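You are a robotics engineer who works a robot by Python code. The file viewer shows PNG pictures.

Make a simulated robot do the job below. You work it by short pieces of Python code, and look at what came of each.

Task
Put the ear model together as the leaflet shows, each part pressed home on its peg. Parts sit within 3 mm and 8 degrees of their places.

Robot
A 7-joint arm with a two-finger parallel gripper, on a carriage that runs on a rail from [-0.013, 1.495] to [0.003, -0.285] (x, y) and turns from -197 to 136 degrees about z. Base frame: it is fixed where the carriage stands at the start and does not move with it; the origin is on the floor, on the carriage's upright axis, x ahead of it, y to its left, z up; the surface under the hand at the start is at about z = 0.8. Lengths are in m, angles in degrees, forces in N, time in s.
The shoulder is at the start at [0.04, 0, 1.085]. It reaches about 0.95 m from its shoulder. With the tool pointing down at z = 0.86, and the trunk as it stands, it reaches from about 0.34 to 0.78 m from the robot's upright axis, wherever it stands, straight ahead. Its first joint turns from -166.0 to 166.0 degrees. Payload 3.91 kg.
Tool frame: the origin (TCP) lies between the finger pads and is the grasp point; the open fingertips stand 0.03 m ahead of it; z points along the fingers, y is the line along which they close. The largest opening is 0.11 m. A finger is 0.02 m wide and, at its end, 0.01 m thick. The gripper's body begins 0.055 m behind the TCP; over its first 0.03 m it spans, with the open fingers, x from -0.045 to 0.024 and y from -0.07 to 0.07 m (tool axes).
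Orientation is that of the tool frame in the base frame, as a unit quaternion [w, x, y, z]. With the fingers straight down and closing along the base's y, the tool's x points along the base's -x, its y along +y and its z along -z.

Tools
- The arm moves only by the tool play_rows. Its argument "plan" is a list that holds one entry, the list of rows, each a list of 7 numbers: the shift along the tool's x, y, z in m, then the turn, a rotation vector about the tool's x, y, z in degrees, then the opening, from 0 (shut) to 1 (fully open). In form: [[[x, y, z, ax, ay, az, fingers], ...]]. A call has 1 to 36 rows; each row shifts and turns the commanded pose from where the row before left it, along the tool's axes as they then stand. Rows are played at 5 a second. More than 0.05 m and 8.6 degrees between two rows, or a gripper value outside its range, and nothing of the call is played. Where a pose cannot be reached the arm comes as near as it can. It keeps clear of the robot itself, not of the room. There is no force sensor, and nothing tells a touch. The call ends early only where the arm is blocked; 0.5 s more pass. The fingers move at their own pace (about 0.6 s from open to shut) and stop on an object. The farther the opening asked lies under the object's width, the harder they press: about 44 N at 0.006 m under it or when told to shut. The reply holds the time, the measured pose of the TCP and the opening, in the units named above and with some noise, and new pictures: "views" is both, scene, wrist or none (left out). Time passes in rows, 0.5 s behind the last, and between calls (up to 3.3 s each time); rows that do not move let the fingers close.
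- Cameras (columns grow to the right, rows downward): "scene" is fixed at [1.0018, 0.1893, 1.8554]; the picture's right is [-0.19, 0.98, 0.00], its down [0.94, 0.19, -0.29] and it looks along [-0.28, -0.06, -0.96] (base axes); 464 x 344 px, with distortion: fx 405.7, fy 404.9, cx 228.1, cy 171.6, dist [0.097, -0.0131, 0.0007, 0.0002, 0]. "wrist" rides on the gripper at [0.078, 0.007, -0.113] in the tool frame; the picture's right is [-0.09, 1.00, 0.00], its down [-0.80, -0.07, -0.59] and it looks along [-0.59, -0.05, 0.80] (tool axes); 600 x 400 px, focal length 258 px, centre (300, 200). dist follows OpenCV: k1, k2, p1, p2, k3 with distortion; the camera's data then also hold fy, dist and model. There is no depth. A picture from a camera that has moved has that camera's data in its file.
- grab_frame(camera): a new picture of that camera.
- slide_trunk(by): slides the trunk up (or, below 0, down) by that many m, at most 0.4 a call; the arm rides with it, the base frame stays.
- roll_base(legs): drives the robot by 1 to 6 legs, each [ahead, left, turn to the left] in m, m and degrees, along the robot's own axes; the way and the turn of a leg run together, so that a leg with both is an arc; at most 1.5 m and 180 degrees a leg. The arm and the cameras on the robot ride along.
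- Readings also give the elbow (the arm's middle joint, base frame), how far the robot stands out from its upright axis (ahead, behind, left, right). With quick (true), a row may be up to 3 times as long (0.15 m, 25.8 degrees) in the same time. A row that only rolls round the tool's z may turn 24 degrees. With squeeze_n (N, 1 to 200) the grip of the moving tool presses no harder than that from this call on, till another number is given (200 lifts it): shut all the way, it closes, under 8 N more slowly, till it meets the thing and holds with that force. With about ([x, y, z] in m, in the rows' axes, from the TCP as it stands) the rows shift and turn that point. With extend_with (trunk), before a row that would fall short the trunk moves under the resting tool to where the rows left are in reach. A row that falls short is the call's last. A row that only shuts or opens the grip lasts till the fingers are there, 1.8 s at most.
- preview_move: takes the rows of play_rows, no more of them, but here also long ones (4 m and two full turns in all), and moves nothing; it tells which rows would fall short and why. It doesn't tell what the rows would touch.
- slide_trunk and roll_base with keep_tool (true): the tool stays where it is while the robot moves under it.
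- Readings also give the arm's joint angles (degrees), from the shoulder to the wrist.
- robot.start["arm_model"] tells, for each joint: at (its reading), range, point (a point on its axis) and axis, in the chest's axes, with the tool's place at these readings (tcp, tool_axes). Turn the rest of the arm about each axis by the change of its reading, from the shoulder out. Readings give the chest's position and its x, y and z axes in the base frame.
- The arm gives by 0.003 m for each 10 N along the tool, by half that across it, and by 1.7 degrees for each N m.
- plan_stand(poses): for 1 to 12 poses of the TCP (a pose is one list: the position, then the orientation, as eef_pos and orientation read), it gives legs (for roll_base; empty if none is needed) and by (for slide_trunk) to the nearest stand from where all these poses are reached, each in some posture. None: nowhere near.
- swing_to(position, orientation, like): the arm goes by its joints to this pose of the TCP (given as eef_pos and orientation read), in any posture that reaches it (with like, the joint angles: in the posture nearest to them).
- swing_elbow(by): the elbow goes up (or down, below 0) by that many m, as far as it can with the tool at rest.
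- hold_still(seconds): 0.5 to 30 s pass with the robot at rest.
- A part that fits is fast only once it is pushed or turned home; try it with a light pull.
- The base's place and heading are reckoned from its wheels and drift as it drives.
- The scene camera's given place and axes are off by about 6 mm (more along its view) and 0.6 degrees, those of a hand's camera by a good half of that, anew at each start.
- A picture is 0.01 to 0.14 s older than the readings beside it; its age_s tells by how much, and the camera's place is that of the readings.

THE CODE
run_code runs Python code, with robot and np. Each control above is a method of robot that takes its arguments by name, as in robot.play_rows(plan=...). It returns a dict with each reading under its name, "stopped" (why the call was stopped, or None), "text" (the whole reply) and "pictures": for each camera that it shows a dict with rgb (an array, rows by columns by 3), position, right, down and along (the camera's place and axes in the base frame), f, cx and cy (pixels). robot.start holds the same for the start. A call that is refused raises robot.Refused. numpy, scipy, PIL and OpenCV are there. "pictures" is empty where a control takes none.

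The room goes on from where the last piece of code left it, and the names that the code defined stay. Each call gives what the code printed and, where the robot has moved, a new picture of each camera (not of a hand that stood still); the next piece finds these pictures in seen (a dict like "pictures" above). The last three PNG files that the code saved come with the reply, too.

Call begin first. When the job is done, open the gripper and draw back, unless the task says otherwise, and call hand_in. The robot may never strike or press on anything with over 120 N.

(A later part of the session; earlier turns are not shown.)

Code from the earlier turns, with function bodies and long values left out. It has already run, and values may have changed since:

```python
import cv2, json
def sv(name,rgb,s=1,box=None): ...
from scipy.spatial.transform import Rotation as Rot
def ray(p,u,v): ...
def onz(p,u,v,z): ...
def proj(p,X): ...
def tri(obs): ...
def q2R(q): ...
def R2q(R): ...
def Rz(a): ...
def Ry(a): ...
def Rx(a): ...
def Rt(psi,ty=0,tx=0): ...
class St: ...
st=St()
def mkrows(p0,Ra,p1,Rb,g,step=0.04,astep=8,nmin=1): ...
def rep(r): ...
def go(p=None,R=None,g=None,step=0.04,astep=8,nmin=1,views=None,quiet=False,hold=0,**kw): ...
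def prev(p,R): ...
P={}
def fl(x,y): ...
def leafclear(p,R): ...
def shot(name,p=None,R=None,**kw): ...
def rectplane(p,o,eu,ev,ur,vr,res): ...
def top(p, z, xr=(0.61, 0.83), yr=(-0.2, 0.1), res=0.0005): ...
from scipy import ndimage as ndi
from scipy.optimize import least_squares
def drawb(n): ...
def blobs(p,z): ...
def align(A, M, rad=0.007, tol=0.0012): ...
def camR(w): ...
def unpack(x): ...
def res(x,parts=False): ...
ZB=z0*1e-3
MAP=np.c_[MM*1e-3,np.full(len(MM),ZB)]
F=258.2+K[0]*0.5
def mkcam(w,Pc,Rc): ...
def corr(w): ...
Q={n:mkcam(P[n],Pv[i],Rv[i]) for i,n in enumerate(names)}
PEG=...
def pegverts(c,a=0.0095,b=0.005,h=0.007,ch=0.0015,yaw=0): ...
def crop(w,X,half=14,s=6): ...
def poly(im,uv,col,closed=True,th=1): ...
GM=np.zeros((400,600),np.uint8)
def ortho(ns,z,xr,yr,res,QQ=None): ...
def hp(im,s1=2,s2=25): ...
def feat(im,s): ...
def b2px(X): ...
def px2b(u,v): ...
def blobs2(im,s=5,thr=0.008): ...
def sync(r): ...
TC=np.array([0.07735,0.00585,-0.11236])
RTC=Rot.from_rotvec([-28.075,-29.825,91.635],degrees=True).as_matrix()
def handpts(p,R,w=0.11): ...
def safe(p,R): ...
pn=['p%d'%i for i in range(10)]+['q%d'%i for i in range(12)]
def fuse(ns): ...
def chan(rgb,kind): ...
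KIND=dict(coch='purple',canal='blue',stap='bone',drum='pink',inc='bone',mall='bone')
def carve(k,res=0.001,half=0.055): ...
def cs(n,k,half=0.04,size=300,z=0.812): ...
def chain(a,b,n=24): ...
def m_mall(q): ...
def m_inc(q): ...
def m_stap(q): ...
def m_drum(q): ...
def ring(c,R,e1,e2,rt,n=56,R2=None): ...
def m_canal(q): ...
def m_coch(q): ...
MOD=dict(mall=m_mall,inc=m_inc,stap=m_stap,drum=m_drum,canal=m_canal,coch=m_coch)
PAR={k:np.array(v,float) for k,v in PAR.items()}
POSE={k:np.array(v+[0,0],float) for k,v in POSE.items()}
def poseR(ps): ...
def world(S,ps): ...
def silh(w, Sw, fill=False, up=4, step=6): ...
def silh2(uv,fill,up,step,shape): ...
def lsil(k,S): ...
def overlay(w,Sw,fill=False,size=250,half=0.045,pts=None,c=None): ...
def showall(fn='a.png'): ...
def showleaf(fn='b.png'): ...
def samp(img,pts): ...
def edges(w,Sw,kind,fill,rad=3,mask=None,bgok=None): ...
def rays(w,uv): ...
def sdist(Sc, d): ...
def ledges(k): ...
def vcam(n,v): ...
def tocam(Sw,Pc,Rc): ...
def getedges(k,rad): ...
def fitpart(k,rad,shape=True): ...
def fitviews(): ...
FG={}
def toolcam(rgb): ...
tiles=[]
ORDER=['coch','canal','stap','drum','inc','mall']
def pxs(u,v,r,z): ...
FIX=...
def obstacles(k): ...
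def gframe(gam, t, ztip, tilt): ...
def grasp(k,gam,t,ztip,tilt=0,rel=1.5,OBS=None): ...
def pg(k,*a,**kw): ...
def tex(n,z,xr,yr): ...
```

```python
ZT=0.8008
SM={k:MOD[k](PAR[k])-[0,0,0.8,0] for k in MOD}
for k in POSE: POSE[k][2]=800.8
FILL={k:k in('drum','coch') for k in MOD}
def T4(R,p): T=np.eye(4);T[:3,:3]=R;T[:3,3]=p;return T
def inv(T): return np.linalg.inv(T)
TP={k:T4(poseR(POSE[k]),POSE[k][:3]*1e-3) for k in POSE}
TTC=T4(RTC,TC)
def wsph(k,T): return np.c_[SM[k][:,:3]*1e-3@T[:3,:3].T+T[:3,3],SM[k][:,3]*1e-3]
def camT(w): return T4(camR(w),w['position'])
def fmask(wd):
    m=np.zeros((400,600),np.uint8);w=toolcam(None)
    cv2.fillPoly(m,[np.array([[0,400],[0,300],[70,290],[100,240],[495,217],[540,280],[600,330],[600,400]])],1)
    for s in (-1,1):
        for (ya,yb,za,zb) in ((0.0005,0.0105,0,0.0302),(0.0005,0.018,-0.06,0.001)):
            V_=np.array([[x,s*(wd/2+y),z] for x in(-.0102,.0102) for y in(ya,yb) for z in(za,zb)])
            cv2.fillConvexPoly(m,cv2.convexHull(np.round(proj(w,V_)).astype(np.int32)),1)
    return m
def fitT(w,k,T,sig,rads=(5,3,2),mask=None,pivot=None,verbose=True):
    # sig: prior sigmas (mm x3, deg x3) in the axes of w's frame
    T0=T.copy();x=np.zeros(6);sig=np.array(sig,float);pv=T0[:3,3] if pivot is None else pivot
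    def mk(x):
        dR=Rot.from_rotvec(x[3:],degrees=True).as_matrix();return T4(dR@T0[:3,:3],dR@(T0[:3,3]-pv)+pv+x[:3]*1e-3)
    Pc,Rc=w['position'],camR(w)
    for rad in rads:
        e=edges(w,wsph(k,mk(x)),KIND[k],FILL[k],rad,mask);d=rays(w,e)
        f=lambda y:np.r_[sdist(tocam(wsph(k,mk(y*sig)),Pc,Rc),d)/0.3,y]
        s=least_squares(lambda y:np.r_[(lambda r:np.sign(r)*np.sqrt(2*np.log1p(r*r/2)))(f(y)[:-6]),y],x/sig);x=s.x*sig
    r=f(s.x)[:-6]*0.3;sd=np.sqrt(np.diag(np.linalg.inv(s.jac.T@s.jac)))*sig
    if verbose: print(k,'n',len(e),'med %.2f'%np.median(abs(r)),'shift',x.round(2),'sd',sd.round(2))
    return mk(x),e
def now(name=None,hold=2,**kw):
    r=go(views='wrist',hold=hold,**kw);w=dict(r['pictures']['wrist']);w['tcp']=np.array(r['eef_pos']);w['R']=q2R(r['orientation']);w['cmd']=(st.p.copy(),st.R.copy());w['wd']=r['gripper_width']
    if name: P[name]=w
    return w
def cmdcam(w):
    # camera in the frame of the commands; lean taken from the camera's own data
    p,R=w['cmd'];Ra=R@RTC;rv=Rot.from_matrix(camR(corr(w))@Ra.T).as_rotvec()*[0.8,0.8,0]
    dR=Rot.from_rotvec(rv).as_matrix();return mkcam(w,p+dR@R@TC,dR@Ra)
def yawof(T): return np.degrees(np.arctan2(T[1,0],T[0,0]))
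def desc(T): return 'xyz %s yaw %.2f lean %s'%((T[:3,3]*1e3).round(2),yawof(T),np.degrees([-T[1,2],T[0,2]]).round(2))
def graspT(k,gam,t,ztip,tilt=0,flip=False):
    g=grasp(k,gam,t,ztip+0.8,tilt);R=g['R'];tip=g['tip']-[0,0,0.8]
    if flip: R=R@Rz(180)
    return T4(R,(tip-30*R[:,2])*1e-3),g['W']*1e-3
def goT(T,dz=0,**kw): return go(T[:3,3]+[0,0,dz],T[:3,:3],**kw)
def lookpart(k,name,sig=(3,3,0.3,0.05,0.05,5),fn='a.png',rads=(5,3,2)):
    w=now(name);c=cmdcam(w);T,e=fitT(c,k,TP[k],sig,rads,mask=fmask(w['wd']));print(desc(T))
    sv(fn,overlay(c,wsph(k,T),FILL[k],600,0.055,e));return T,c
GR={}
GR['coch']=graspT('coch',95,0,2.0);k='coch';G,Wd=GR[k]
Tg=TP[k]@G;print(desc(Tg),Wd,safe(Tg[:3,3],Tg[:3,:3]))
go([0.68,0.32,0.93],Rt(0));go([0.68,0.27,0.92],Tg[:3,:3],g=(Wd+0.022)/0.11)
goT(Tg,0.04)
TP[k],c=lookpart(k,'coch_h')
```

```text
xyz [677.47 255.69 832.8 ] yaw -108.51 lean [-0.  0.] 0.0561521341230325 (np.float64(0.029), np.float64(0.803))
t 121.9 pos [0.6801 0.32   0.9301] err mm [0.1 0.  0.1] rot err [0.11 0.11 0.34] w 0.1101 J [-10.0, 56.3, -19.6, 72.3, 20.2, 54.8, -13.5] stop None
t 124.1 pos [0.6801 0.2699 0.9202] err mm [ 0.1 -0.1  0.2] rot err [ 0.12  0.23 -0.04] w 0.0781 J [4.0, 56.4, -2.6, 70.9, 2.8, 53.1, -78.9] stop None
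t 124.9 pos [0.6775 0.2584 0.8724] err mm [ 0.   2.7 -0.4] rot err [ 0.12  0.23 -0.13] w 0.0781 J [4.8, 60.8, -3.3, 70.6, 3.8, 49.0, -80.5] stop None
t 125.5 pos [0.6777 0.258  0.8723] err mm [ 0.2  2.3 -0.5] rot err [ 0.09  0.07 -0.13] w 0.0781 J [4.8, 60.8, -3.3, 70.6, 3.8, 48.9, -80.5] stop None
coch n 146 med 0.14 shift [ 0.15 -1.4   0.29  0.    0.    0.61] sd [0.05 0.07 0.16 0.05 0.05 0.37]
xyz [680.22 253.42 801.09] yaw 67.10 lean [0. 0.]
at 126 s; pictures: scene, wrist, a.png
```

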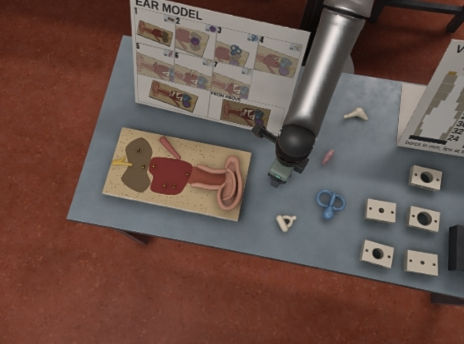

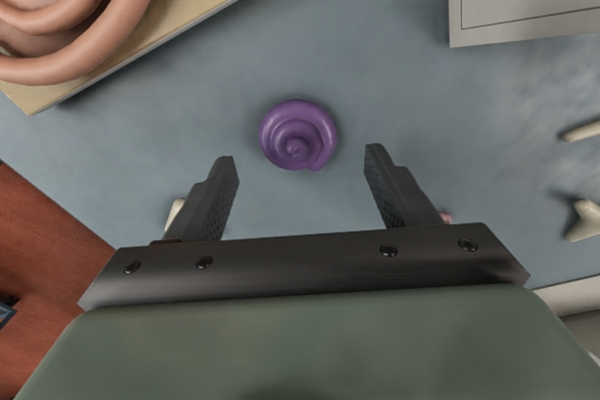

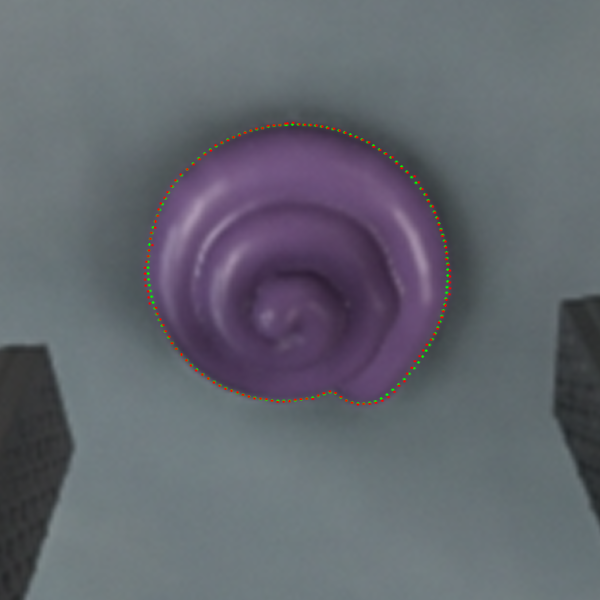

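```python
Tg=TP[k]@G;goT(Tg,0.012,step=0.015)
TP[k],c=lookpart(k,'coch_h2')
Tg=TP[k]@G;Tg[2,3]=ZT+0.032+0.0003;goT(Tg,0,step=0.006)
TP[k],c=lookpart(k,'coch_h3')
print('hand in part frame',desc(inv(TP[k])@camT(c)@inv(TTC)),'wanted',desc(G))
```

```text
t 126.4 pos [0.6768 0.2557 0.8441] err mm [-0.8  1.4 -1. ] rot err [ 0.18  0.13 -0.08] w 0.0781 J [5.2, 63.8, -2.9, 69.5, 3.6, 47.0, -81.0] stop None
t 127.1 pos [0.6772 0.2555 0.8445] err mm [-0.4  1.2 -0.6] rot err [ 0.18  0.13 -0.08] w 0.0781 J [5.2, 63.8, -2.9, 69.5, 3.6, 47.1, -81.0] stop None
coch n 160 med 0.14 shift [-0.22  0.19  0.11 -0.01 -0.    0.27] sd [0.05 0.08 0.14 0.05 0.05 0.38]
xyz [680.   253.61 801.21] yaw 67.37 lean [-0.01 -0.  ]
t 127.9 pos [0.6777 0.2562 0.8315] err mm [ 0.3  1.8 -1.6] rot err [0.12 0.23 0.06] w 0.0781 J [5.4, 65.1, -2.7, 68.9, 3.4, 46.3, -81.4] stop None
t 128.6 pos [0.6775 0.2562 0.8316] err mm [ 0.1  1.8 -1.5] rot err [0.12 0.23 0.06] w 0.0781 J [5.3, 65.1, -2.7, 68.9, 3.4, 46.3, -81.4] stop None
coch n 161 med 0.12 shift [-0.08  0.4   0.12  0.   -0.01 -0.47] sd [0.05 0.08 0.13 0.05 0.05 0.41]
xyz [679.93 254.01 801.33] yaw 66.90 lean [-0.   -0.01]
hand in part frame xyz [-0.6   2.5  31.77] yaw -174.53 lean [-0.22 -0.04] wanted xyz [-0.24  2.73 32.  ] yaw -175.00 lean [-0.  0.]
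at 129 s; pictures: scene, wrist, a.png
```

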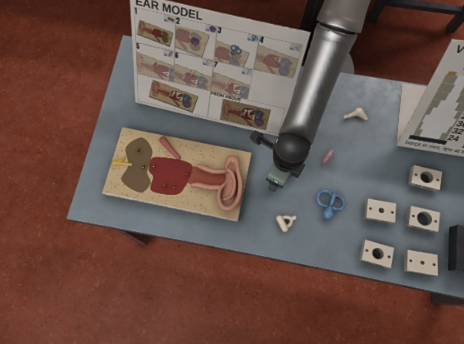

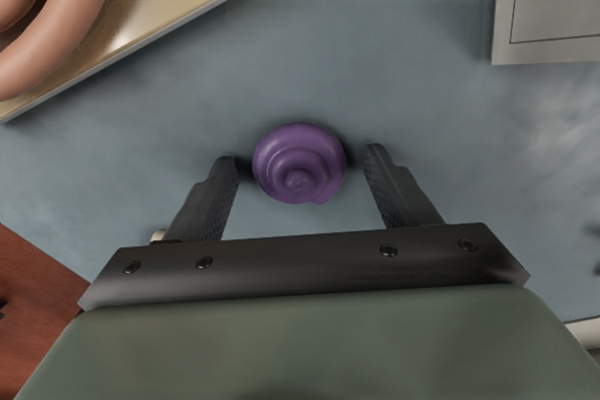

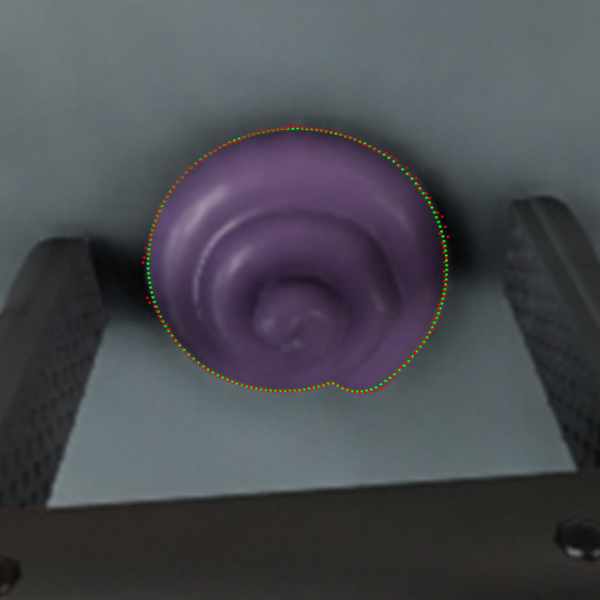

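```python
def grip(n=30):
    r=robot.play_rows(plan=[[[0,0,0,0,0,0,0.0]]*1+[[0,0,0,0,0,0,0.0]]*3],squeeze_n=n);st.g=0.0;rep(r);return r
grip(30)
T1,c=lookpart(k,'coch_g',sig=(3,3,0.3,0.3,0.3,5))
HP={}   # part in tool frame
HP[k]=TTC@inv(camT(c))@T1;print('in hand',desc(inv(HP[k])))
def inhand(k,name,sig=(1,1,0.5,1,1,2),fn='b.png',w=None,rads=(3,2,2)):
    w=w or now(name);c=cmdcam(w);T0=camT(c)@inv(TTC)@HP[k];T,e=fitT(c,k,T0,sig,rads,mask=fmask(w['wd']));H=TTC@inv(camT(c))@T
    print('in hand',desc(inv(H)),'| world',desc(T));sv(fn,overlay(c,wsph(k,T),FILL[k],600,0.055,e));return H
go(st.p+[0,0,0.04],step=0.01)
H=inhand(k,'coch_l')
```

```text
t 130.4 pos [0.6776 0.2562 0.8315] err mm [ 0.2  1.8 -1.6] rot err [0.22 0.3  0.06] w 0.0552 J [5.4, 65.1, -2.7, 68.9, 3.4, 46.3, -81.4] stop None
t 131.1 pos [0.6775 0.2562 0.8315] err mm [ 0.1  1.8 -1.6] rot err [0.22 0.3  0.06] w 0.0552 J [5.4, 65.1, -2.7, 68.9, 3.4, 46.3, -81.4] stop None
coch n 128 med 0.09 shift [-0.   -0.1   0.24  0.07 -0.18  0.02] sd [0.07 0.11 0.18 0.25 0.25 0.43]
xyz [679.93 253.91 801.57] yaw 66.92 lean [ 0.07 -0.19]
in hand xyz [-0.42  2.46 31.54] yaw -174.54 lean [-0.38 -0.18]
t 132.6 pos [0.6776 0.2552 0.8724] err mm [ 0.2  0.8 -0.7] rot err [0.22 0.3  0.06] w 0.0552 J [5.4, 60.8, -2.6, 70.5, 3.0, 49.0, -81.2] stop None
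t 133.2 pos [0.6777 0.2552 0.8722] err mm [ 0.3  0.8 -0.9] rot err [0.22 0.3  0.06] w 0.0552 J [5.4, 60.9, -2.6, 70.5, 3.0, 49.0, -81.2] stop None
coch n 129 med 0.09 shift [ 0.25  0.35 -0.58 -0.16 -0.7  -0.26] sd [0.09 0.18 0.27 0.46 0.44 0.48]
in hand xyz [-0.78  2.15 32.15] yaw -174.29 lean [-1.09 -0.31] | world xyz [680.16 254.3  840.99] yaw 66.66 lean [-0.02 -0.86]
at 133 s; pictures: scene, wrist, a.png, b.png
```

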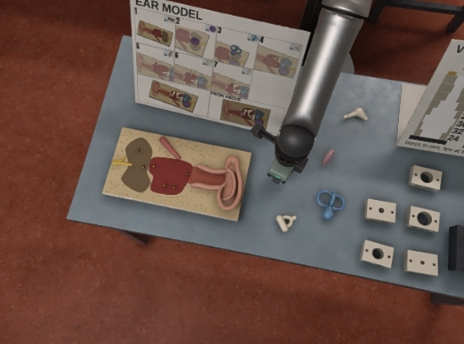

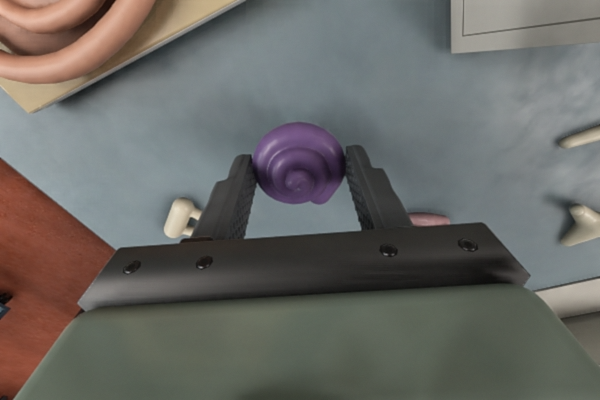

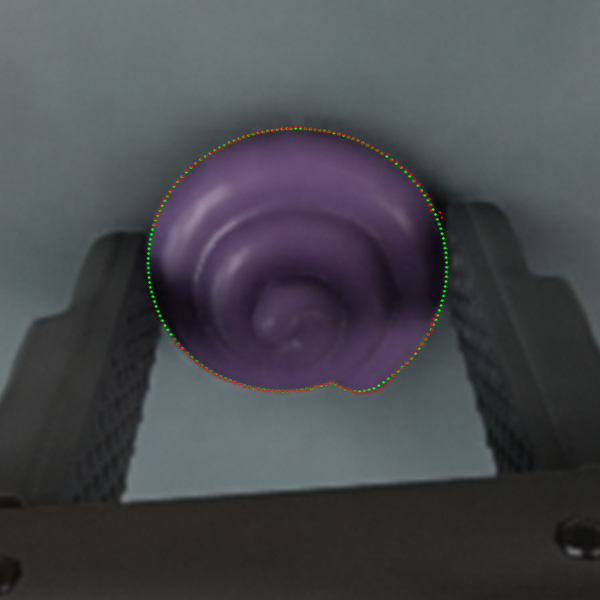

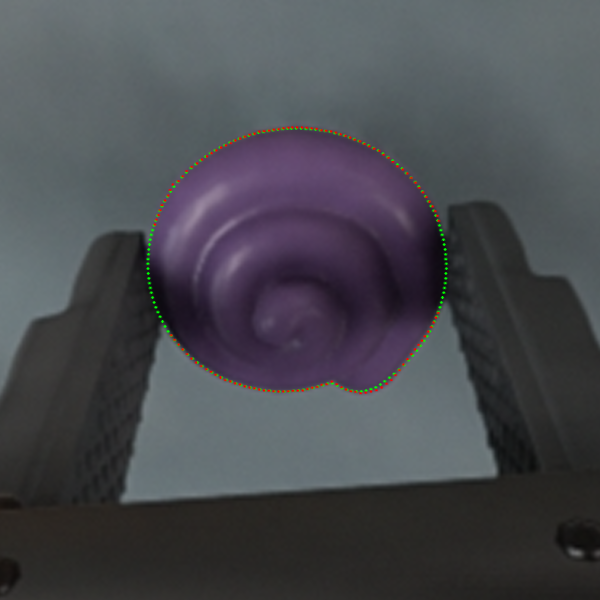

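```python
def roll(dy):
    r0=st.last;r=robot.roll_base(legs=[[0,float(dy),0]])
    # the command frame rides with the carriage
    a0=np.array(r0['robot x, y, heading']);a1=np.array(r['robot x, y, heading'])
    Rr=Rz(a1[2]-a0[2]);st.p=Rr@(st.p-np.r_[a0[:2],0])+np.r_[a1[:2],0];st.R=Rr@st.R;st.last=r
    print('base',a1,'elbow',r['elbow'],r['trunk travel left (down, up)']);rep(r);return r
def locate(w,guess=None,verbose=True):
    # true camera pose in the board's frame from the speckles
    c=guess or corr(w);global GM
    m=fmask(w['wd'])
    for it in range(2):
        b,_=blobs(c,ZB);b=b[m[b[:,3].astype(int),b[:,2].astype(int)]==0]
        A2,dd,jj=align(b[:,:2],MAP[:,:2],rad=0.012 if it==0 else 0.003);ok=dd<0.001
        X=MAP[jj[ok]];uv=b[ok,2:4];P0,R0_=c['position'],camR(c);Rprior=camR(corr(w))
        def f(x):
            Rn=Rot.from_rotvec(x[3:]*1e-3).as_matrix()@R0_;cc=mkcam(w,P0+x[:3]*1e-3,Rn)
            return np.r_[((proj(cc,X)-uv)/0.12).ravel(),Rot.from_matrix(Rn@Rprior.T).as_rotvec()*1e3/[1.5,1.5,10]]
        s=least_squares(f,np.zeros(6),loss='soft_l1');c=mkcam(w,P0+s.x[:3]*1e-3,Rot.from_rotvec(s.x[3:]*1e-3).as_matrix()@R0_)
    sd=np.sqrt(np.diag(np.linalg.inv(s.jac.T@s.jac)))
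    if verbose: print('located with',ok.sum(),'of',len(b),'med px %.2f'%(np.median(abs(s.fun[:-3]))*0.12),'sd',sd.round(2),'vs data mm',((c['position']-corr(w)['position'])*1e3).round(1))
    return c
BYAW=0.25
def target(k): return T4(np.eye(3),np.r_[PEG[k],ZB])
def where(k,name=None,fn='a.png'):
    w=now(name);c=locate(w);Tp=camT(c)@inv(TTC)@HP[k];E=inv(target(k))@Tp;print('part from its place:',desc(E))
    im=overlay(c,wsph(k,Tp),FILL[k],700,0.06);sv(fn,im);return E,c,w
def correct(k,E,h,xy=(0,0),yaw=0,gain=1.0,**kw):
    # move so that the part comes to height h over its place
    Tcur=target(k)@E;Twant=target(k)@T4(Rz(yaw),[xy[0]*1e-3,xy[1]*1e-3,h])
    dR=Twant[:3,:3]@Tcur[:3,:3].T;off=st.R@HP[k][:3,3]
    d=(Twant[:3,3]-Tcur[:3,3]);d[:2]*=gain
    return go(st.p+off+d-dR@off,dR@st.R,**kw)
go([0.68,0.27,0.93])
Tpl=target(k)@inv(HP[k]);print(desc(Tpl))
go([0.68,0.29,0.93],Rt(yawof(Tpl)-180))
r=roll(-0.42)
```

```text
t 134.1 pos [0.6799 0.2706 0.9304] err mm [-0.1  0.6  0.4] rot err [0.12 0.23 0.06] w 0.0552 J [4.0, 55.4, -2.5, 71.2, 2.5, 53.7, -79.5] stop None
xyz [ 690.63 -124.89  850.86] yaw -174.54 lean [-0.38 -0.18]
t 136.3 pos [0.6807 0.2911 0.93  ] err mm [0.7 1.1 0. ] rot err [ 0.35 -0.1   0.27] w 0.0552 J [-6.0, 56.3, -17.3, 71.7, 18.0, 54.6, -20.3] stop None
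base [ 0.0004 -0.088   0.    ] elbow [0.3751, -0.0663, 1.3138] [-0.579, 0.011]
t 139.0 pos [ 0.6842 -0.1305  0.9315] err mm [-0.2  4.   1.5] rot err [ 0.23 -0.1   0.05] w 0.0552 J [-6.1, 56.3, -17.4, 71.7, 18.1, 54.6, -19.9] stop None
at 139 s; pictures: scene, wrist
```

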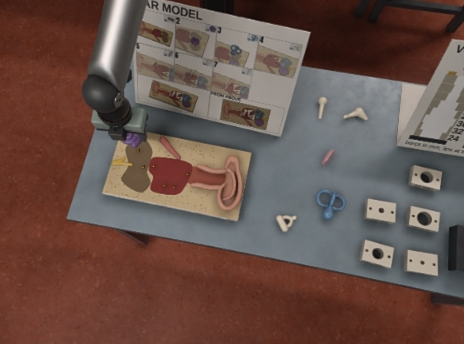

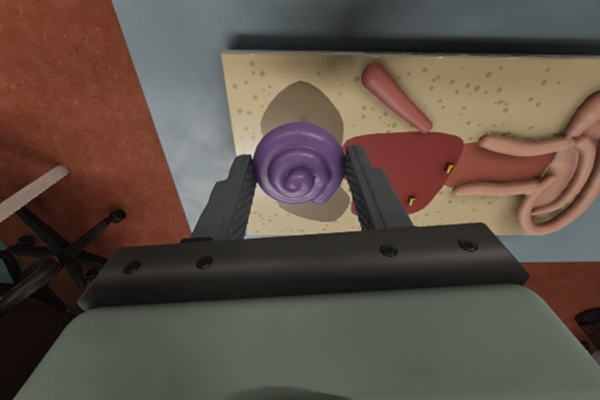

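```python
E,c,w=where(k)
correct(k,E,0.025,step=0.02)
E,c,w=where(k)
correct(k,E,0.012,step=0.01)
E,c,w=where(k,'coch_w')
def drift(k,n0,w1):
    # image shift of the held part between two pictures (px)
    c0=toolcam(P[n0]['rgb']);S=wsph(k,HP[k]);m=np.zeros((400,600),np.uint8)
    for s in S:
        d=np.linalg.norm(s[:3]-TC);cv2.circle(m,tuple(np.round(proj(c0,s[:3])[0]).astype(int)),max(1,int(s[3]/d*F-2)),1,-1)
    g0=cv2.cvtColor(P[n0]['rgb'],cv2.COLOR_RGB2GRAY).astype(np.float32);g1=cv2.cvtColor(w1['rgb'],cv2.COLOR_RGB2GRAY).astype(np.float32)
    u,v=np.round(proj(c0,S[:,:3].mean(0))[0]).astype(int);bx=(u-75,v-60,u+75,v+60)
    sv('c.png',np.hstack([P[n0]['rgb'][bx[1]:bx[3],bx[0]:bx[2]],w1['rgb'][bx[1]:bx[3],bx[0]:bx[2]]]),4.5)
H=inhand(k,None,w=w)
```

```text
t 139.6 pos [ 0.6836 -0.1327  0.9306] err mm [-0.8  1.8  0.6] rot err [ 0.23 -0.1   0.05] w 0.0552 J [-6.1, 56.3, -17.4, 71.7, 18.1, 54.6, -19.9] stop None
located with 89 of 92 med px 0.03 sd [0.09 0.1  0.07 0.37 0.42 0.15] vs data mm [ 0.5 -0.1 -0.3]
part from its place: xyz [-6.47 -6.15 78.31] yaw 0.08 lean [-0.18 -0.23]
t 140.6 pos [ 0.6898 -0.1244  0.8766] err mm [-1.2  4.1 -0.1] rot err [ 0.05 -0.33  0.12] w 0.0552 J [-5.8, 62.2, -16.1, 68.9, 18.7, 51.3, -19.2] stop None
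t 141.2 pos [ 0.6895 -0.1244  0.8769] err mm [-1.5  4.1  0.2] rot err [ 0.05 -0.33  0.12] w 0.0552 J [-5.8, 62.2, -16.1, 69.0, 18.7, 51.2, -19.3] stop None
located with 59 of 60 med px 0.05 sd [0.11 0.08 0.06 0.37 0.61 0.16] vs data mm [0.1 1.6 0.2]
part from its place: xyz [ 0.44  1.05 24.88] yaw 0.09 lean [-0.17 -0.25]
t 142.7 pos [ 0.6899 -0.1248  0.8626] err mm [-0.8  4.8 -1.2] rot err [0.31 0.12 0.09] w 0.0548 J [-5.2, 63.7, -15.6, 68.2, 18.8, 51.1, -19.5] stop None
t 143.4 pos [ 0.6899 -0.1249  0.8626] err mm [-0.8  4.7 -1.2] rot err [0.31 0.12 0.09] w 0.0548 J [-5.2, 63.7, -15.6, 68.2, 18.8, 51.1, -19.5] stop None
located with 54 of 56 med px 0.04 sd [0.11 0.08 0.06 0.41 0.69 0.17] vs data mm [-0.   0.7  0.3]
part from its place: xyz [-0.65  0.48 11.54] yaw 0.07 lean [0.2  0.32]
coch n 125 med 0.10 shift [-0.65 -0.02  0.87 -2.45 -2.63 -0.58] sd [0.19 0.07 0.28 0.47 0.54 0.47]
in hand xyz [ 1.62  1.18 30.71] yaw -173.89 lean [-2.8  -2.83] | world xyz [ 690.28 -132.01  833.15] yaw -0.70 lean [-2.33 -2.26]
at 143 s; pictures: scene, wrist, a.png, b.png
```

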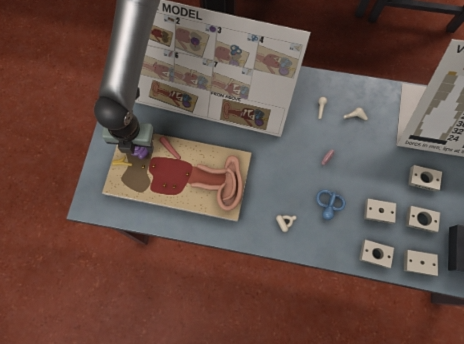

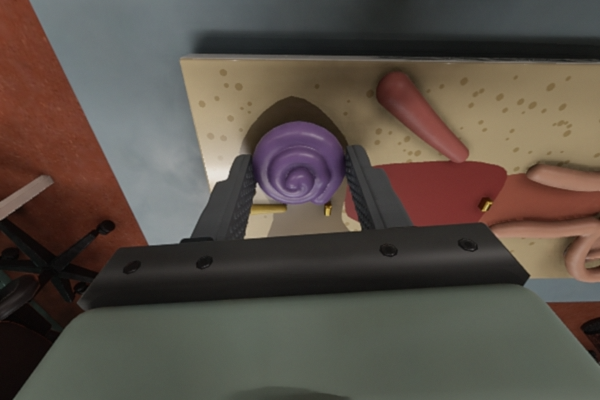

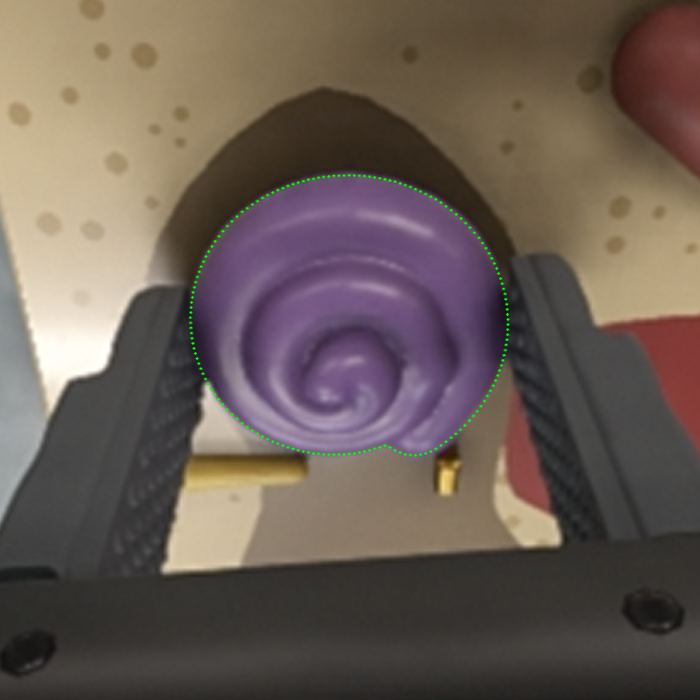

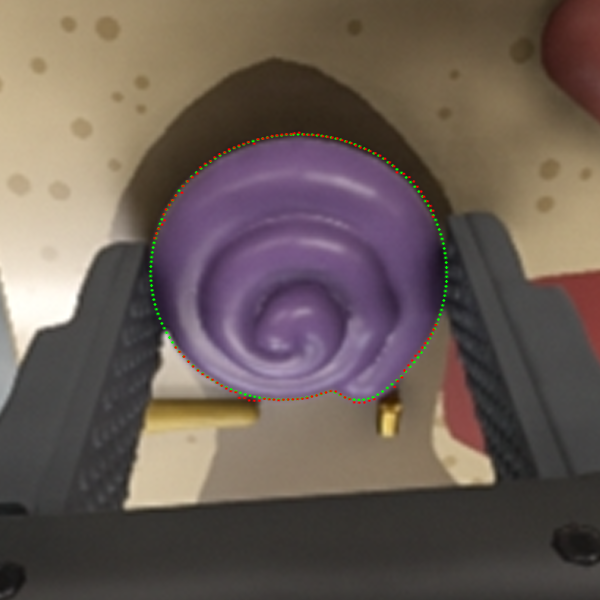

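```python
w2=now('coch_w2',hold=5)
def cmp(ws,bx=(235,110,365,220),s=4,fn='c.png'):
    sv(fn,np.hstack([np.clip(x['rgb'][bx[1]:bx[3],bx[0]:bx[2]]*1.3,0,255) for x in ws]),s)
cmp([P['coch_l'],P['coch_w'],w2])
H=inhand(k,None,w=w2,sig=(1.5,1.5,0.7,5,5,3))
```

```text
t 144.7 pos [ 0.6899 -0.1249  0.8626] err mm [-0.8  4.7 -1.2] rot err [0.31 0.12 0.09] w 0.0548 J [-5.2, 63.7, -15.6, 68.2, 18.8, 51.1, -19.5] stop None
coch n 120 med 0.16 shift [ 0.04  0.01  0.06 -4.86 -4.94 -1.3 ] sd [0.26 0.07 0.35 0.55 0.79 0.52]
in hand xyz [ 2.24 -0.19 31.5 ] yaw -173.01 lean [-5.14 -5.18] | world xyz [ 690.96 -131.98  832.35] yaw -1.28 lean [-4.77 -4.52]
at 145 s; pictures: scene, wrist, c.png, b.png
```

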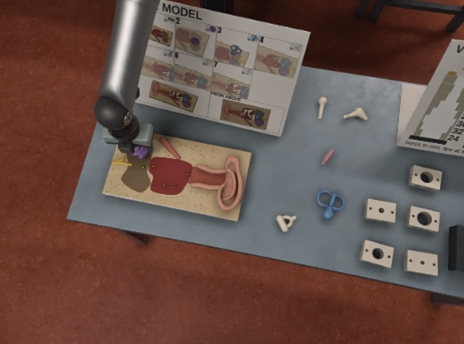

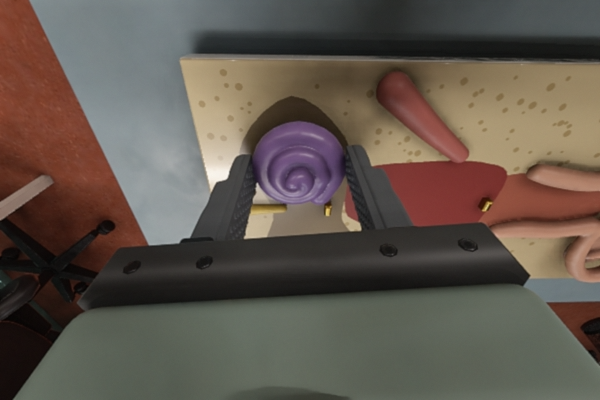

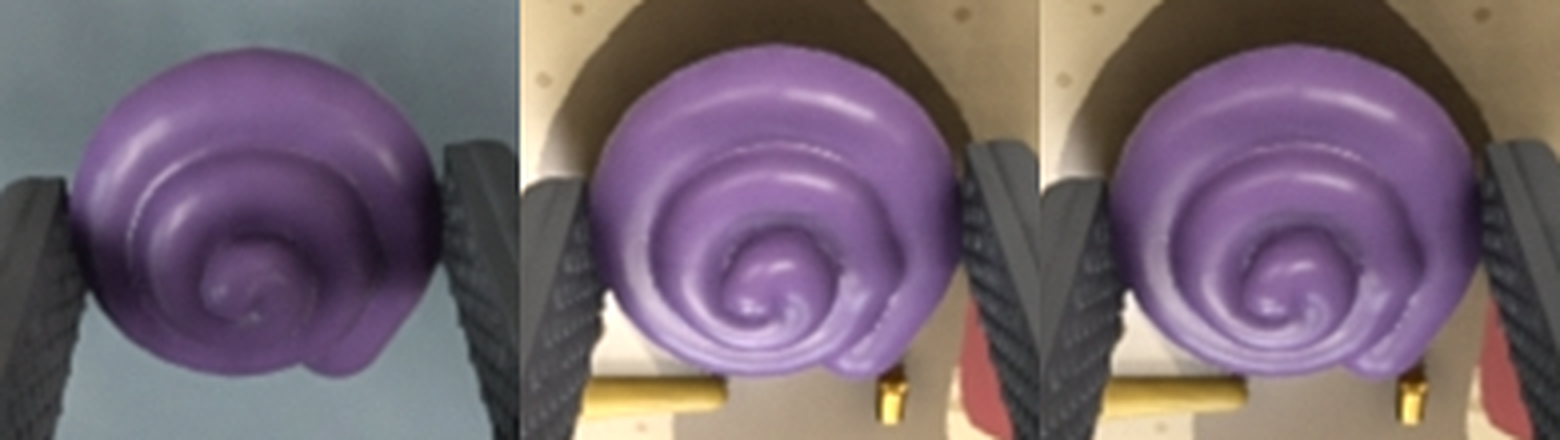

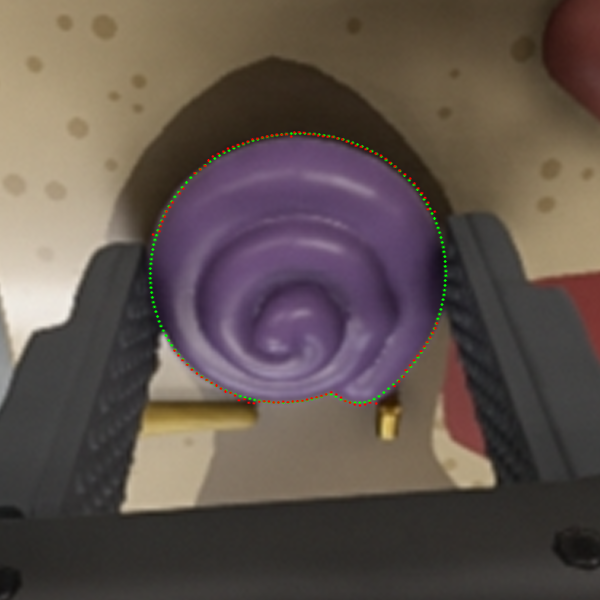

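```python
def shiftpx(w0,w1,bx):
    g=[np.log(cv2.GaussianBlur(x['rgb'].astype(np.float32).mean(2),(0,0),0.8)+5) for x in (w0,w1)];g=[(a-cv2.GaussianBlur(a,(0,0),4))[bx[1]:bx[3],bx[0]:bx[2]].copy() for a in g]
    cc,Wm=cv2.findTransformECC(g[0],g[1],np.eye(2,3,dtype=np.float32),cv2.MOTION_TRANSLATION,(3,100,1e-6),None,1);return round(cc,3),Wm[:,2].round(2)
r=robot.hold_still(seconds=5);w3=now('coch_w3')
ap=(280,160,320,198)
print(shiftpx(P['coch_g'],P['coch_l'],ap),shiftpx(P['coch_l'],P['coch_w'],ap),shiftpx(P['coch_w'],w2,ap),shiftpx(w2,w3,ap))
go(st.p+[0,0,0.02],step=0.01);w4=now('coch_w4');print(shiftpx(w3,w4,ap))
cmp([P['coch_l'],w3,w4])
```

```text
t 150.4 pos [ 0.6899 -0.1249  0.8626] err mm [-0.8  4.7 -1.2] rot err [0.31 0.12 0.09] w 0.0548 J [-5.2, 63.7, -15.6, 68.2, 18.8, 51.1, -19.5] stop None
(0.972, array([0.04, 0.05], dtype=float32)) (0.499, array([1.32, 1.09], dtype=float32)) (0.998, array([-0.02,  0.01], dtype=float32)) (0.998, array([-0.01,  0.02], dtype=float32))
t 151.5 pos [ 0.6899 -0.1245  0.8835] err mm [-0.8  5.1 -0.3] rot err [0.2  0.12 0.09] w 0.0548 J [-5.4, 61.7, -15.9, 68.6, 18.3, 52.7, -19.2] stop None
t 152.2 pos [ 0.6895 -0.1245  0.8835] err mm [-1.2  5.1 -0.3] rot err [0.31 0.12 0.09] w 0.0548 J [-5.4, 61.6, -15.9, 68.8, 18.4, 52.6, -19.3] stop None
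(0.994, array([ 0.06, -0.04], dtype=float32))
at 152 s; pictures: scene, wrist, c.png
```

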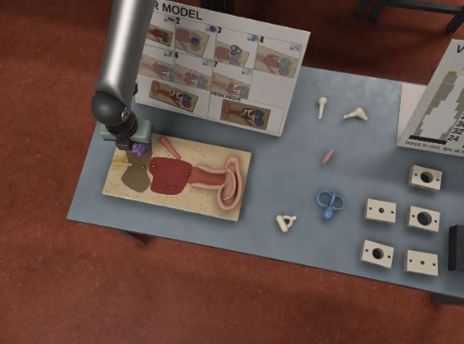

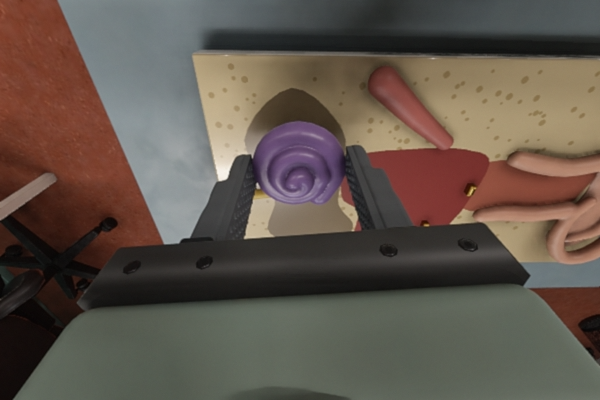

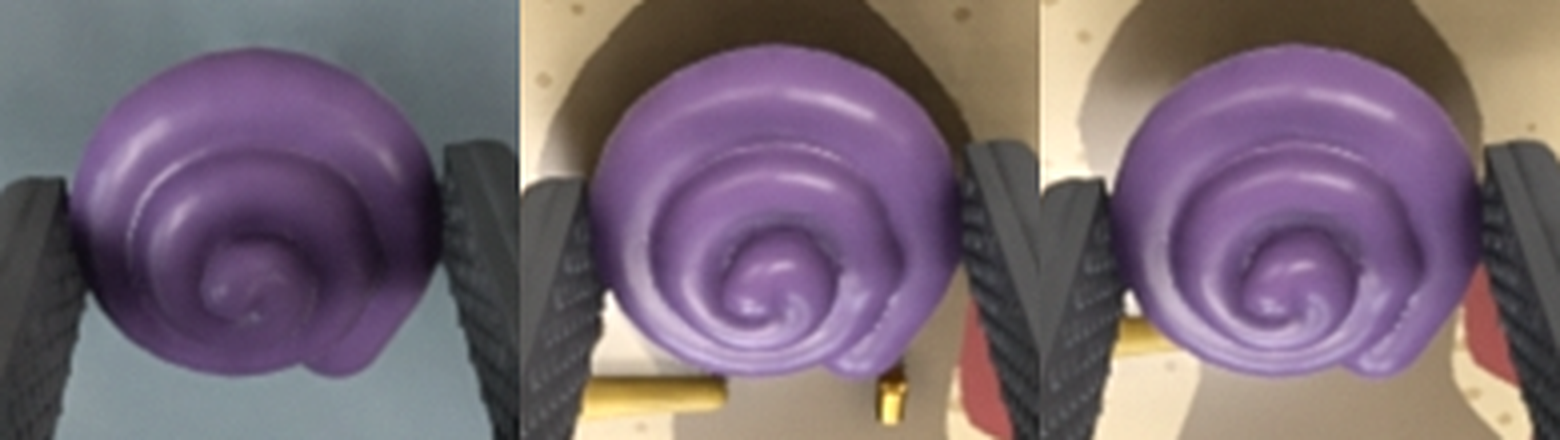

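```python
def servo(k,h,tol=0.3,n=4,**kw):
    for i in range(n):
        E,c,w=where(k)
        if np.hypot(*E[:2,3])<tol*1e-3 and abs(E[2,3]-h)<0.001 and abs(yawof(E))<0.5: break
        if i==n-1: break
        correctxy(k,E,h,**kw)
    return E,c,w
def correctxy(k,E,h,xy=(0,0),yaw=0,step=0.008):
    dR=Rz(yaw-yawof(E)) if abs(yaw-yawof(E))>0.3 else np.eye(3);off=st.R@HP[k][:3,3]
    d=np.r_[np.array(xy)*1e-3,h]-E[:3,3]
    return go(st.p+off+d-dR@off,dR@st.R,step=step,quiet=True)
def lower(k,steps,**kw):
    for s in steps:
        go(st.p-[0,0,s*1e-3],step=0.002,quiet=True);print('aim z %.1f'%(st.p[2]*1e3),end=' ');E,c,w=where(k)
    return E,c,w
E,c,w=servo(k,0.0095,n=5)
```

```text
t 152.9 pos [ 0.6895 -0.1245  0.8835] err mm [-1.2  5.1 -0.3] rot err [0.31 0.12 0.09] w 0.0548 J [-5.4, 61.6, -15.9, 68.8, 18.4, 52.6, -19.3] stop None
located with 65 of 68 med px 0.04 sd [0.1  0.08 0.06 0.37 0.57 0.15] vs data mm [-0.   0.5 -0.3]
part from its place: xyz [-0.82  0.36 32.08] yaw 0.09 lean [0.23 0.36]
t 154.7 pos [ 0.6897 -0.1259  0.8623] err mm [-1.8  4.1  1. ] rot err [0.31 0.12 0.09] w 0.0548 J [-5.0, 63.9, -15.4, 67.9, 18.6, 51.1, -19.3] stop None
located with 54 of 57 med px 0.04 sd [0.12 0.08 0.06 0.41 0.72 0.17] vs data mm [-0.2 -0.1  0.8]
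part from its place: xyz [ 0.09  0.38 10.21] yaw 0.07 lean [0.21 0.35]
t 155.9 pos [ 0.6922 -0.1272  0.8608] err mm [0.8 3.1 0.3] rot err [0.31 0.12 0.09] w 0.0548 J [-4.9, 64.0, -15.3, 67.8, 18.6, 51.1, -19.4] stop None
located with 54 of 57 med px 0.04 sd [0.12 0.08 0.06 0.4  0.73 0.16] vs data mm [-0.5  0.3  0.5]
part from its place: xyz [ 0.29 -0.61  9.13] yaw 0.07 lean [0.2  0.35]
t 157.2 pos [ 0.6924 -0.1257  0.8605] err mm [ 1.3  4.  -0.4] rot err [0.31 0.12 0.09] w 0.0548 J [-5.0, 64.0, -15.3, 67.8, 18.6, 51.1, -19.3] stop None
located with 54 of 58 med px 0.04 sd [0.12 0.07 0.06 0.4  0.71 0.17] vs data mm [ 0.5  0.1 -1.1]
part from its place: xyz [0.12 0.34 8.97] yaw 0.07 lean [0.21 0.35]
t 158.6 pos [ 0.69   -0.1249  0.8614] err mm [-1.   5.2 -0. ] rot err [0.31 0.12 0.09] w 0.0548 J [-5.0, 63.9, -15.3, 68.0, 18.5, 51.0, -19.4] stop None
located with 54 of 60 med px 0.04 sd [0.12 0.08 0.06 0.42 0.76 0.17] vs data mm [-0.4  0.3 -0.4]
part from its place: xyz [-0.37 -0.28  9.91] yaw 0.07 lean [0.21 0.33]
at 159 s; pictures: scene, wrist, a.png
```

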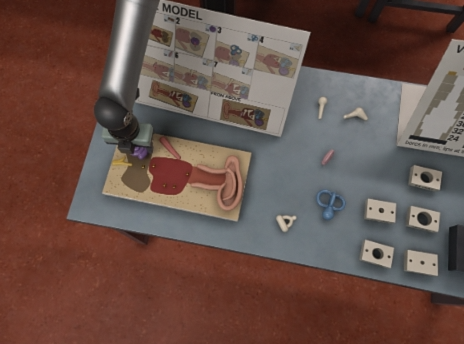

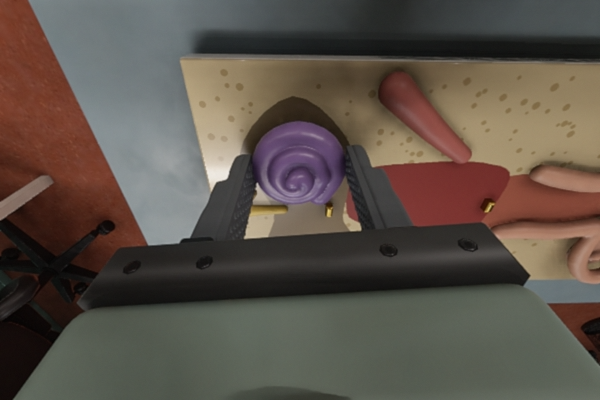

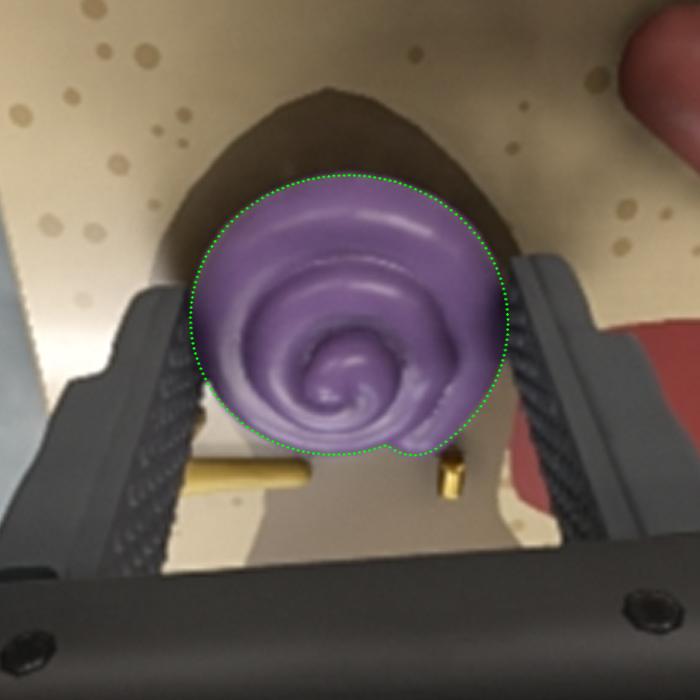

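```python
def where(k,name=None,fn='a.png'):
    w=now(name,quiet=True);c=locate(w,verbose=False);Tp=camT(c)@inv(TTC)@HP[k];E=inv(target(k))@Tp;print('aim',(st.p*1e3).round(1),'part from its place:',desc(E),'w',w['wd'])
    im=overlay(c,wsph(k,Tp),FILL[k],700,0.06);sv(fn,im);return E,c,w
def lower(k,steps,**kw):
    for s in steps:
        go(st.p-[0,0,s*1e-3],step=0.002,quiet=True);E,c,w=where(k)
    return E,c,w
go(st.p+[0.0002,0.0002,0],quiet=True)
E,c,w=lower(k,[3,2,2,2])
```

```text
aim [ 691.2 -129.9  858.4] part from its place: xyz [-0.37 -0.29  7.37] yaw 0.08 lean [0.2  0.33] w 0.0548
aim [ 691.2 -129.9  856.4] part from its place: xyz [-0.35 -0.3   5.18] yaw 0.08 lean [0.22 0.35] w 0.0548
aim [ 691.2 -129.9  854.4] part from its place: xyz [-0.35 -0.32  3.35] yaw 0.07 lean [0.21 0.33] w 0.0548
aim [ 691.2 -129.9  852.4] part from its place: xyz [-0.28 -0.29  1.22] yaw 0.08 lean [0.21 0.36] w 0.0548
at 164 s; pictures: scene, wrist, a.png
```

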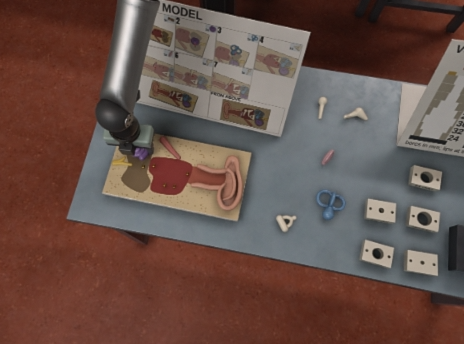

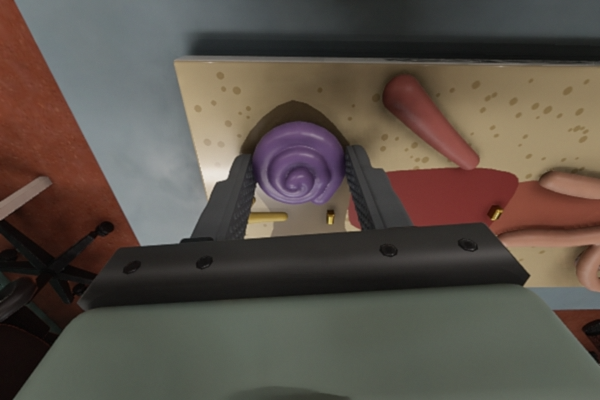

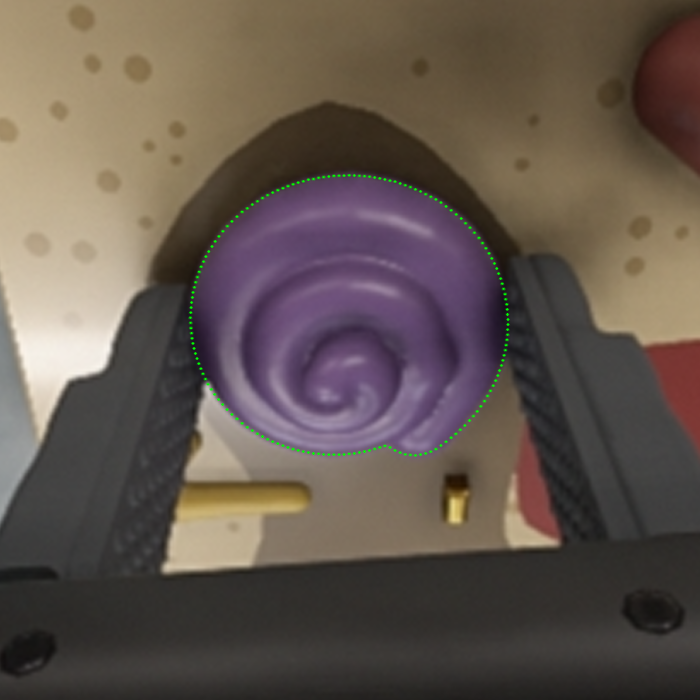

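```python
wa=w
for i in range(5):
    E,c,w=lower(k,[1.5]);print('   part shift in hand px',shiftpx(wa,w,ap))
```

```text
aim [ 691.2 -129.9  850.9] part from its place: xyz [-0.13 -0.13  0.5 ] yaw 0.09 lean [0.13 0.32] w 0.0548
   part shift in hand px (0.993, array([ 0.11, -0.05], dtype=float32))
aim [ 691.2 -129.9  849.4] part from its place: xyz [-0.14 -0.14  0.5 ] yaw 0.09 lean [0.13 0.34] w 0.0548
   part shift in hand px (0.992, array([ 0.1 , -0.05], dtype=float32))
aim [ 691.2 -129.9  847.9] part from its place: xyz [-0.12 -0.14  0.46] yaw 0.10 lean [0.14 0.33] w 0.0548
   part shift in hand px (0.993, array([ 0.05, -0.08], dtype=float32))
aim [ 691.2 -129.9  846.4] part from its place: xyz [-0.13 -0.15  0.48] yaw 0.11 lean [0.14 0.28] w 0.0548
   part shift in hand px (0.993, array([ 0.04, -0.03], dtype=float32))
aim [ 691.2 -129.9  844.9] part from its place: xyz [-0.1  -0.12  0.43] yaw 0.16 lean [0.21 0.27] w 0.0548
   part shift in hand px (0.994, array([ 0.11, -0.05], dtype=float32))
at 170 s; pictures: scene, wrist, a.png
```

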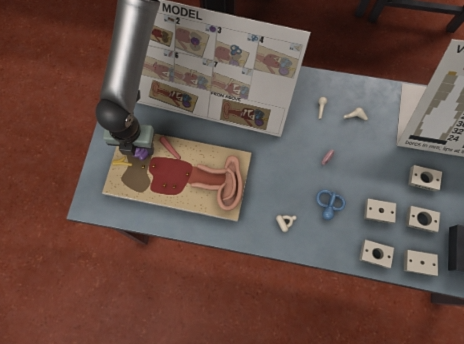

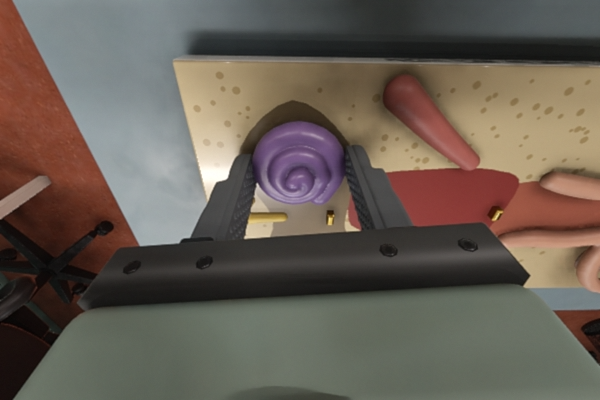

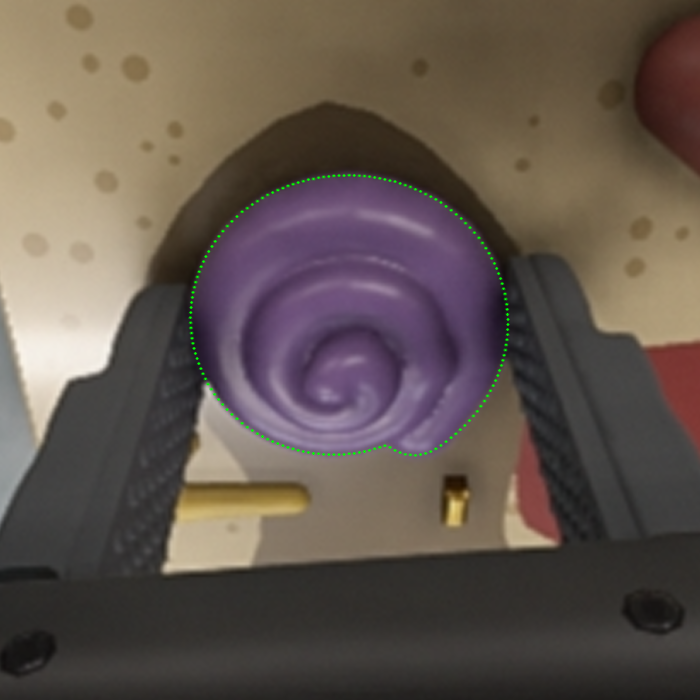

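```python
E,c,w=lower(k,[-6.5,-1,-0.7,-0.5]);print(shiftpx(wa,w,ap), w['tcp'])
```

```text
aim [ 691.2 -129.9  851.4] part from its place: xyz [-0.1  -0.12  0.41] yaw 0.17 lean [0.24 0.33] w 0.0548
aim [ 691.2 -129.9  852.4] part from its place: xyz [-0.1  -0.12  0.42] yaw 0.17 lean [0.23 0.35] w 0.0548
aim [ 691.2 -129.9  853.1] part from its place: xyz [-0.11 -0.11  0.45] yaw 0.16 lean [0.23 0.37] w 0.0548
aim [ 691.2 -129.9  853.6] part from its place: xyz [-0.1  -0.11  2.3 ] yaw 0.07 lean [0.19 0.34] w 0.0548
(0.991, array([ 0.12, -0.05], dtype=float32)) [ 0.6923 -0.1257  0.8546]
at 175 s; pictures: scene, wrist, a.png
```

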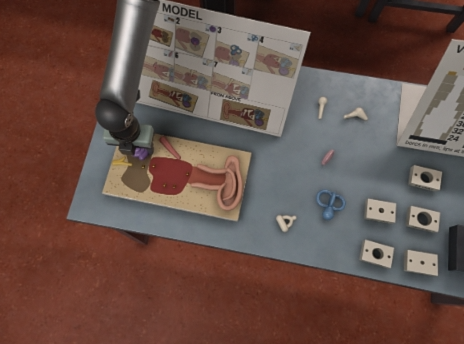

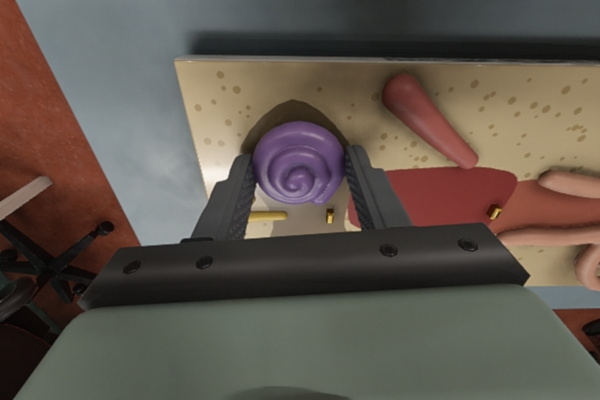

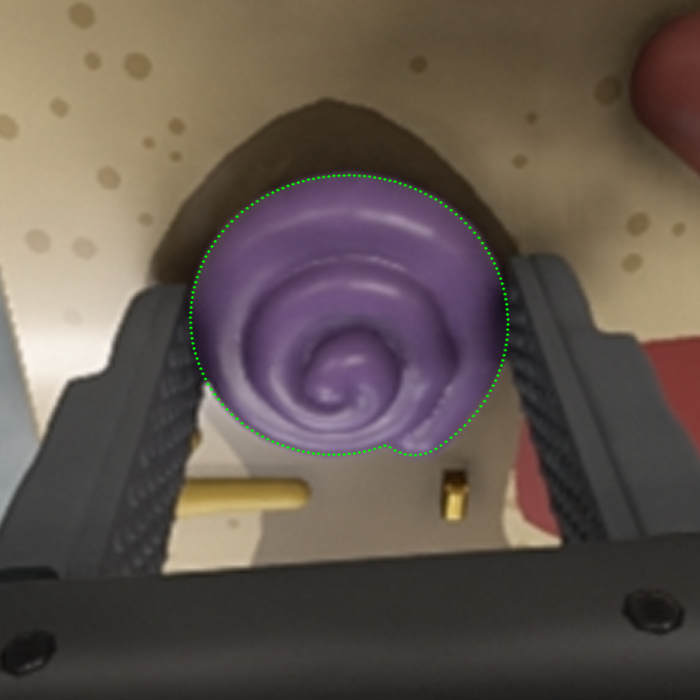

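```python
E,c,w=lower(k,[2.2,2,3])
E,c,w=lower(k,[-5,-1.1])
E,c,w=lower(k,[1.6])
```

```text
aim [ 691.2 -129.9  851.4] part from its place: xyz [-0.07 -0.06  0.21] yaw 0.09 lean [0.24 0.34] w 0.0548
aim [ 691.2 -129.9  849.4] part from its place: xyz [-0.07 -0.07  0.24] yaw 0.09 lean [0.24 0.31] w 0.0548
aim [ 691.2 -129.9  846.4] part from its place: xyz [-0.06 -0.09  0.26] yaw 0.09 lean [0.23 0.25] w 0.0548
aim [ 691.2 -129.9  851.4] part from its place: xyz [-0.11 -0.06  0.26] yaw 0.07 lean [0.2  0.33] w 0.0548
aim [ 691.2 -129.9  852.5] part from its place: xyz [-0.1  -0.06  1.11] yaw 0.08 lean [0.21 0.35] w 0.0548
aim [ 691.2 -129.9  850.9] part from its place: xyz [-0.05 -0.02  0.22] yaw 0.08 lean [0.24 0.35] w 0.0548
at 182 s; pictures: scene, wrist, a.png
```

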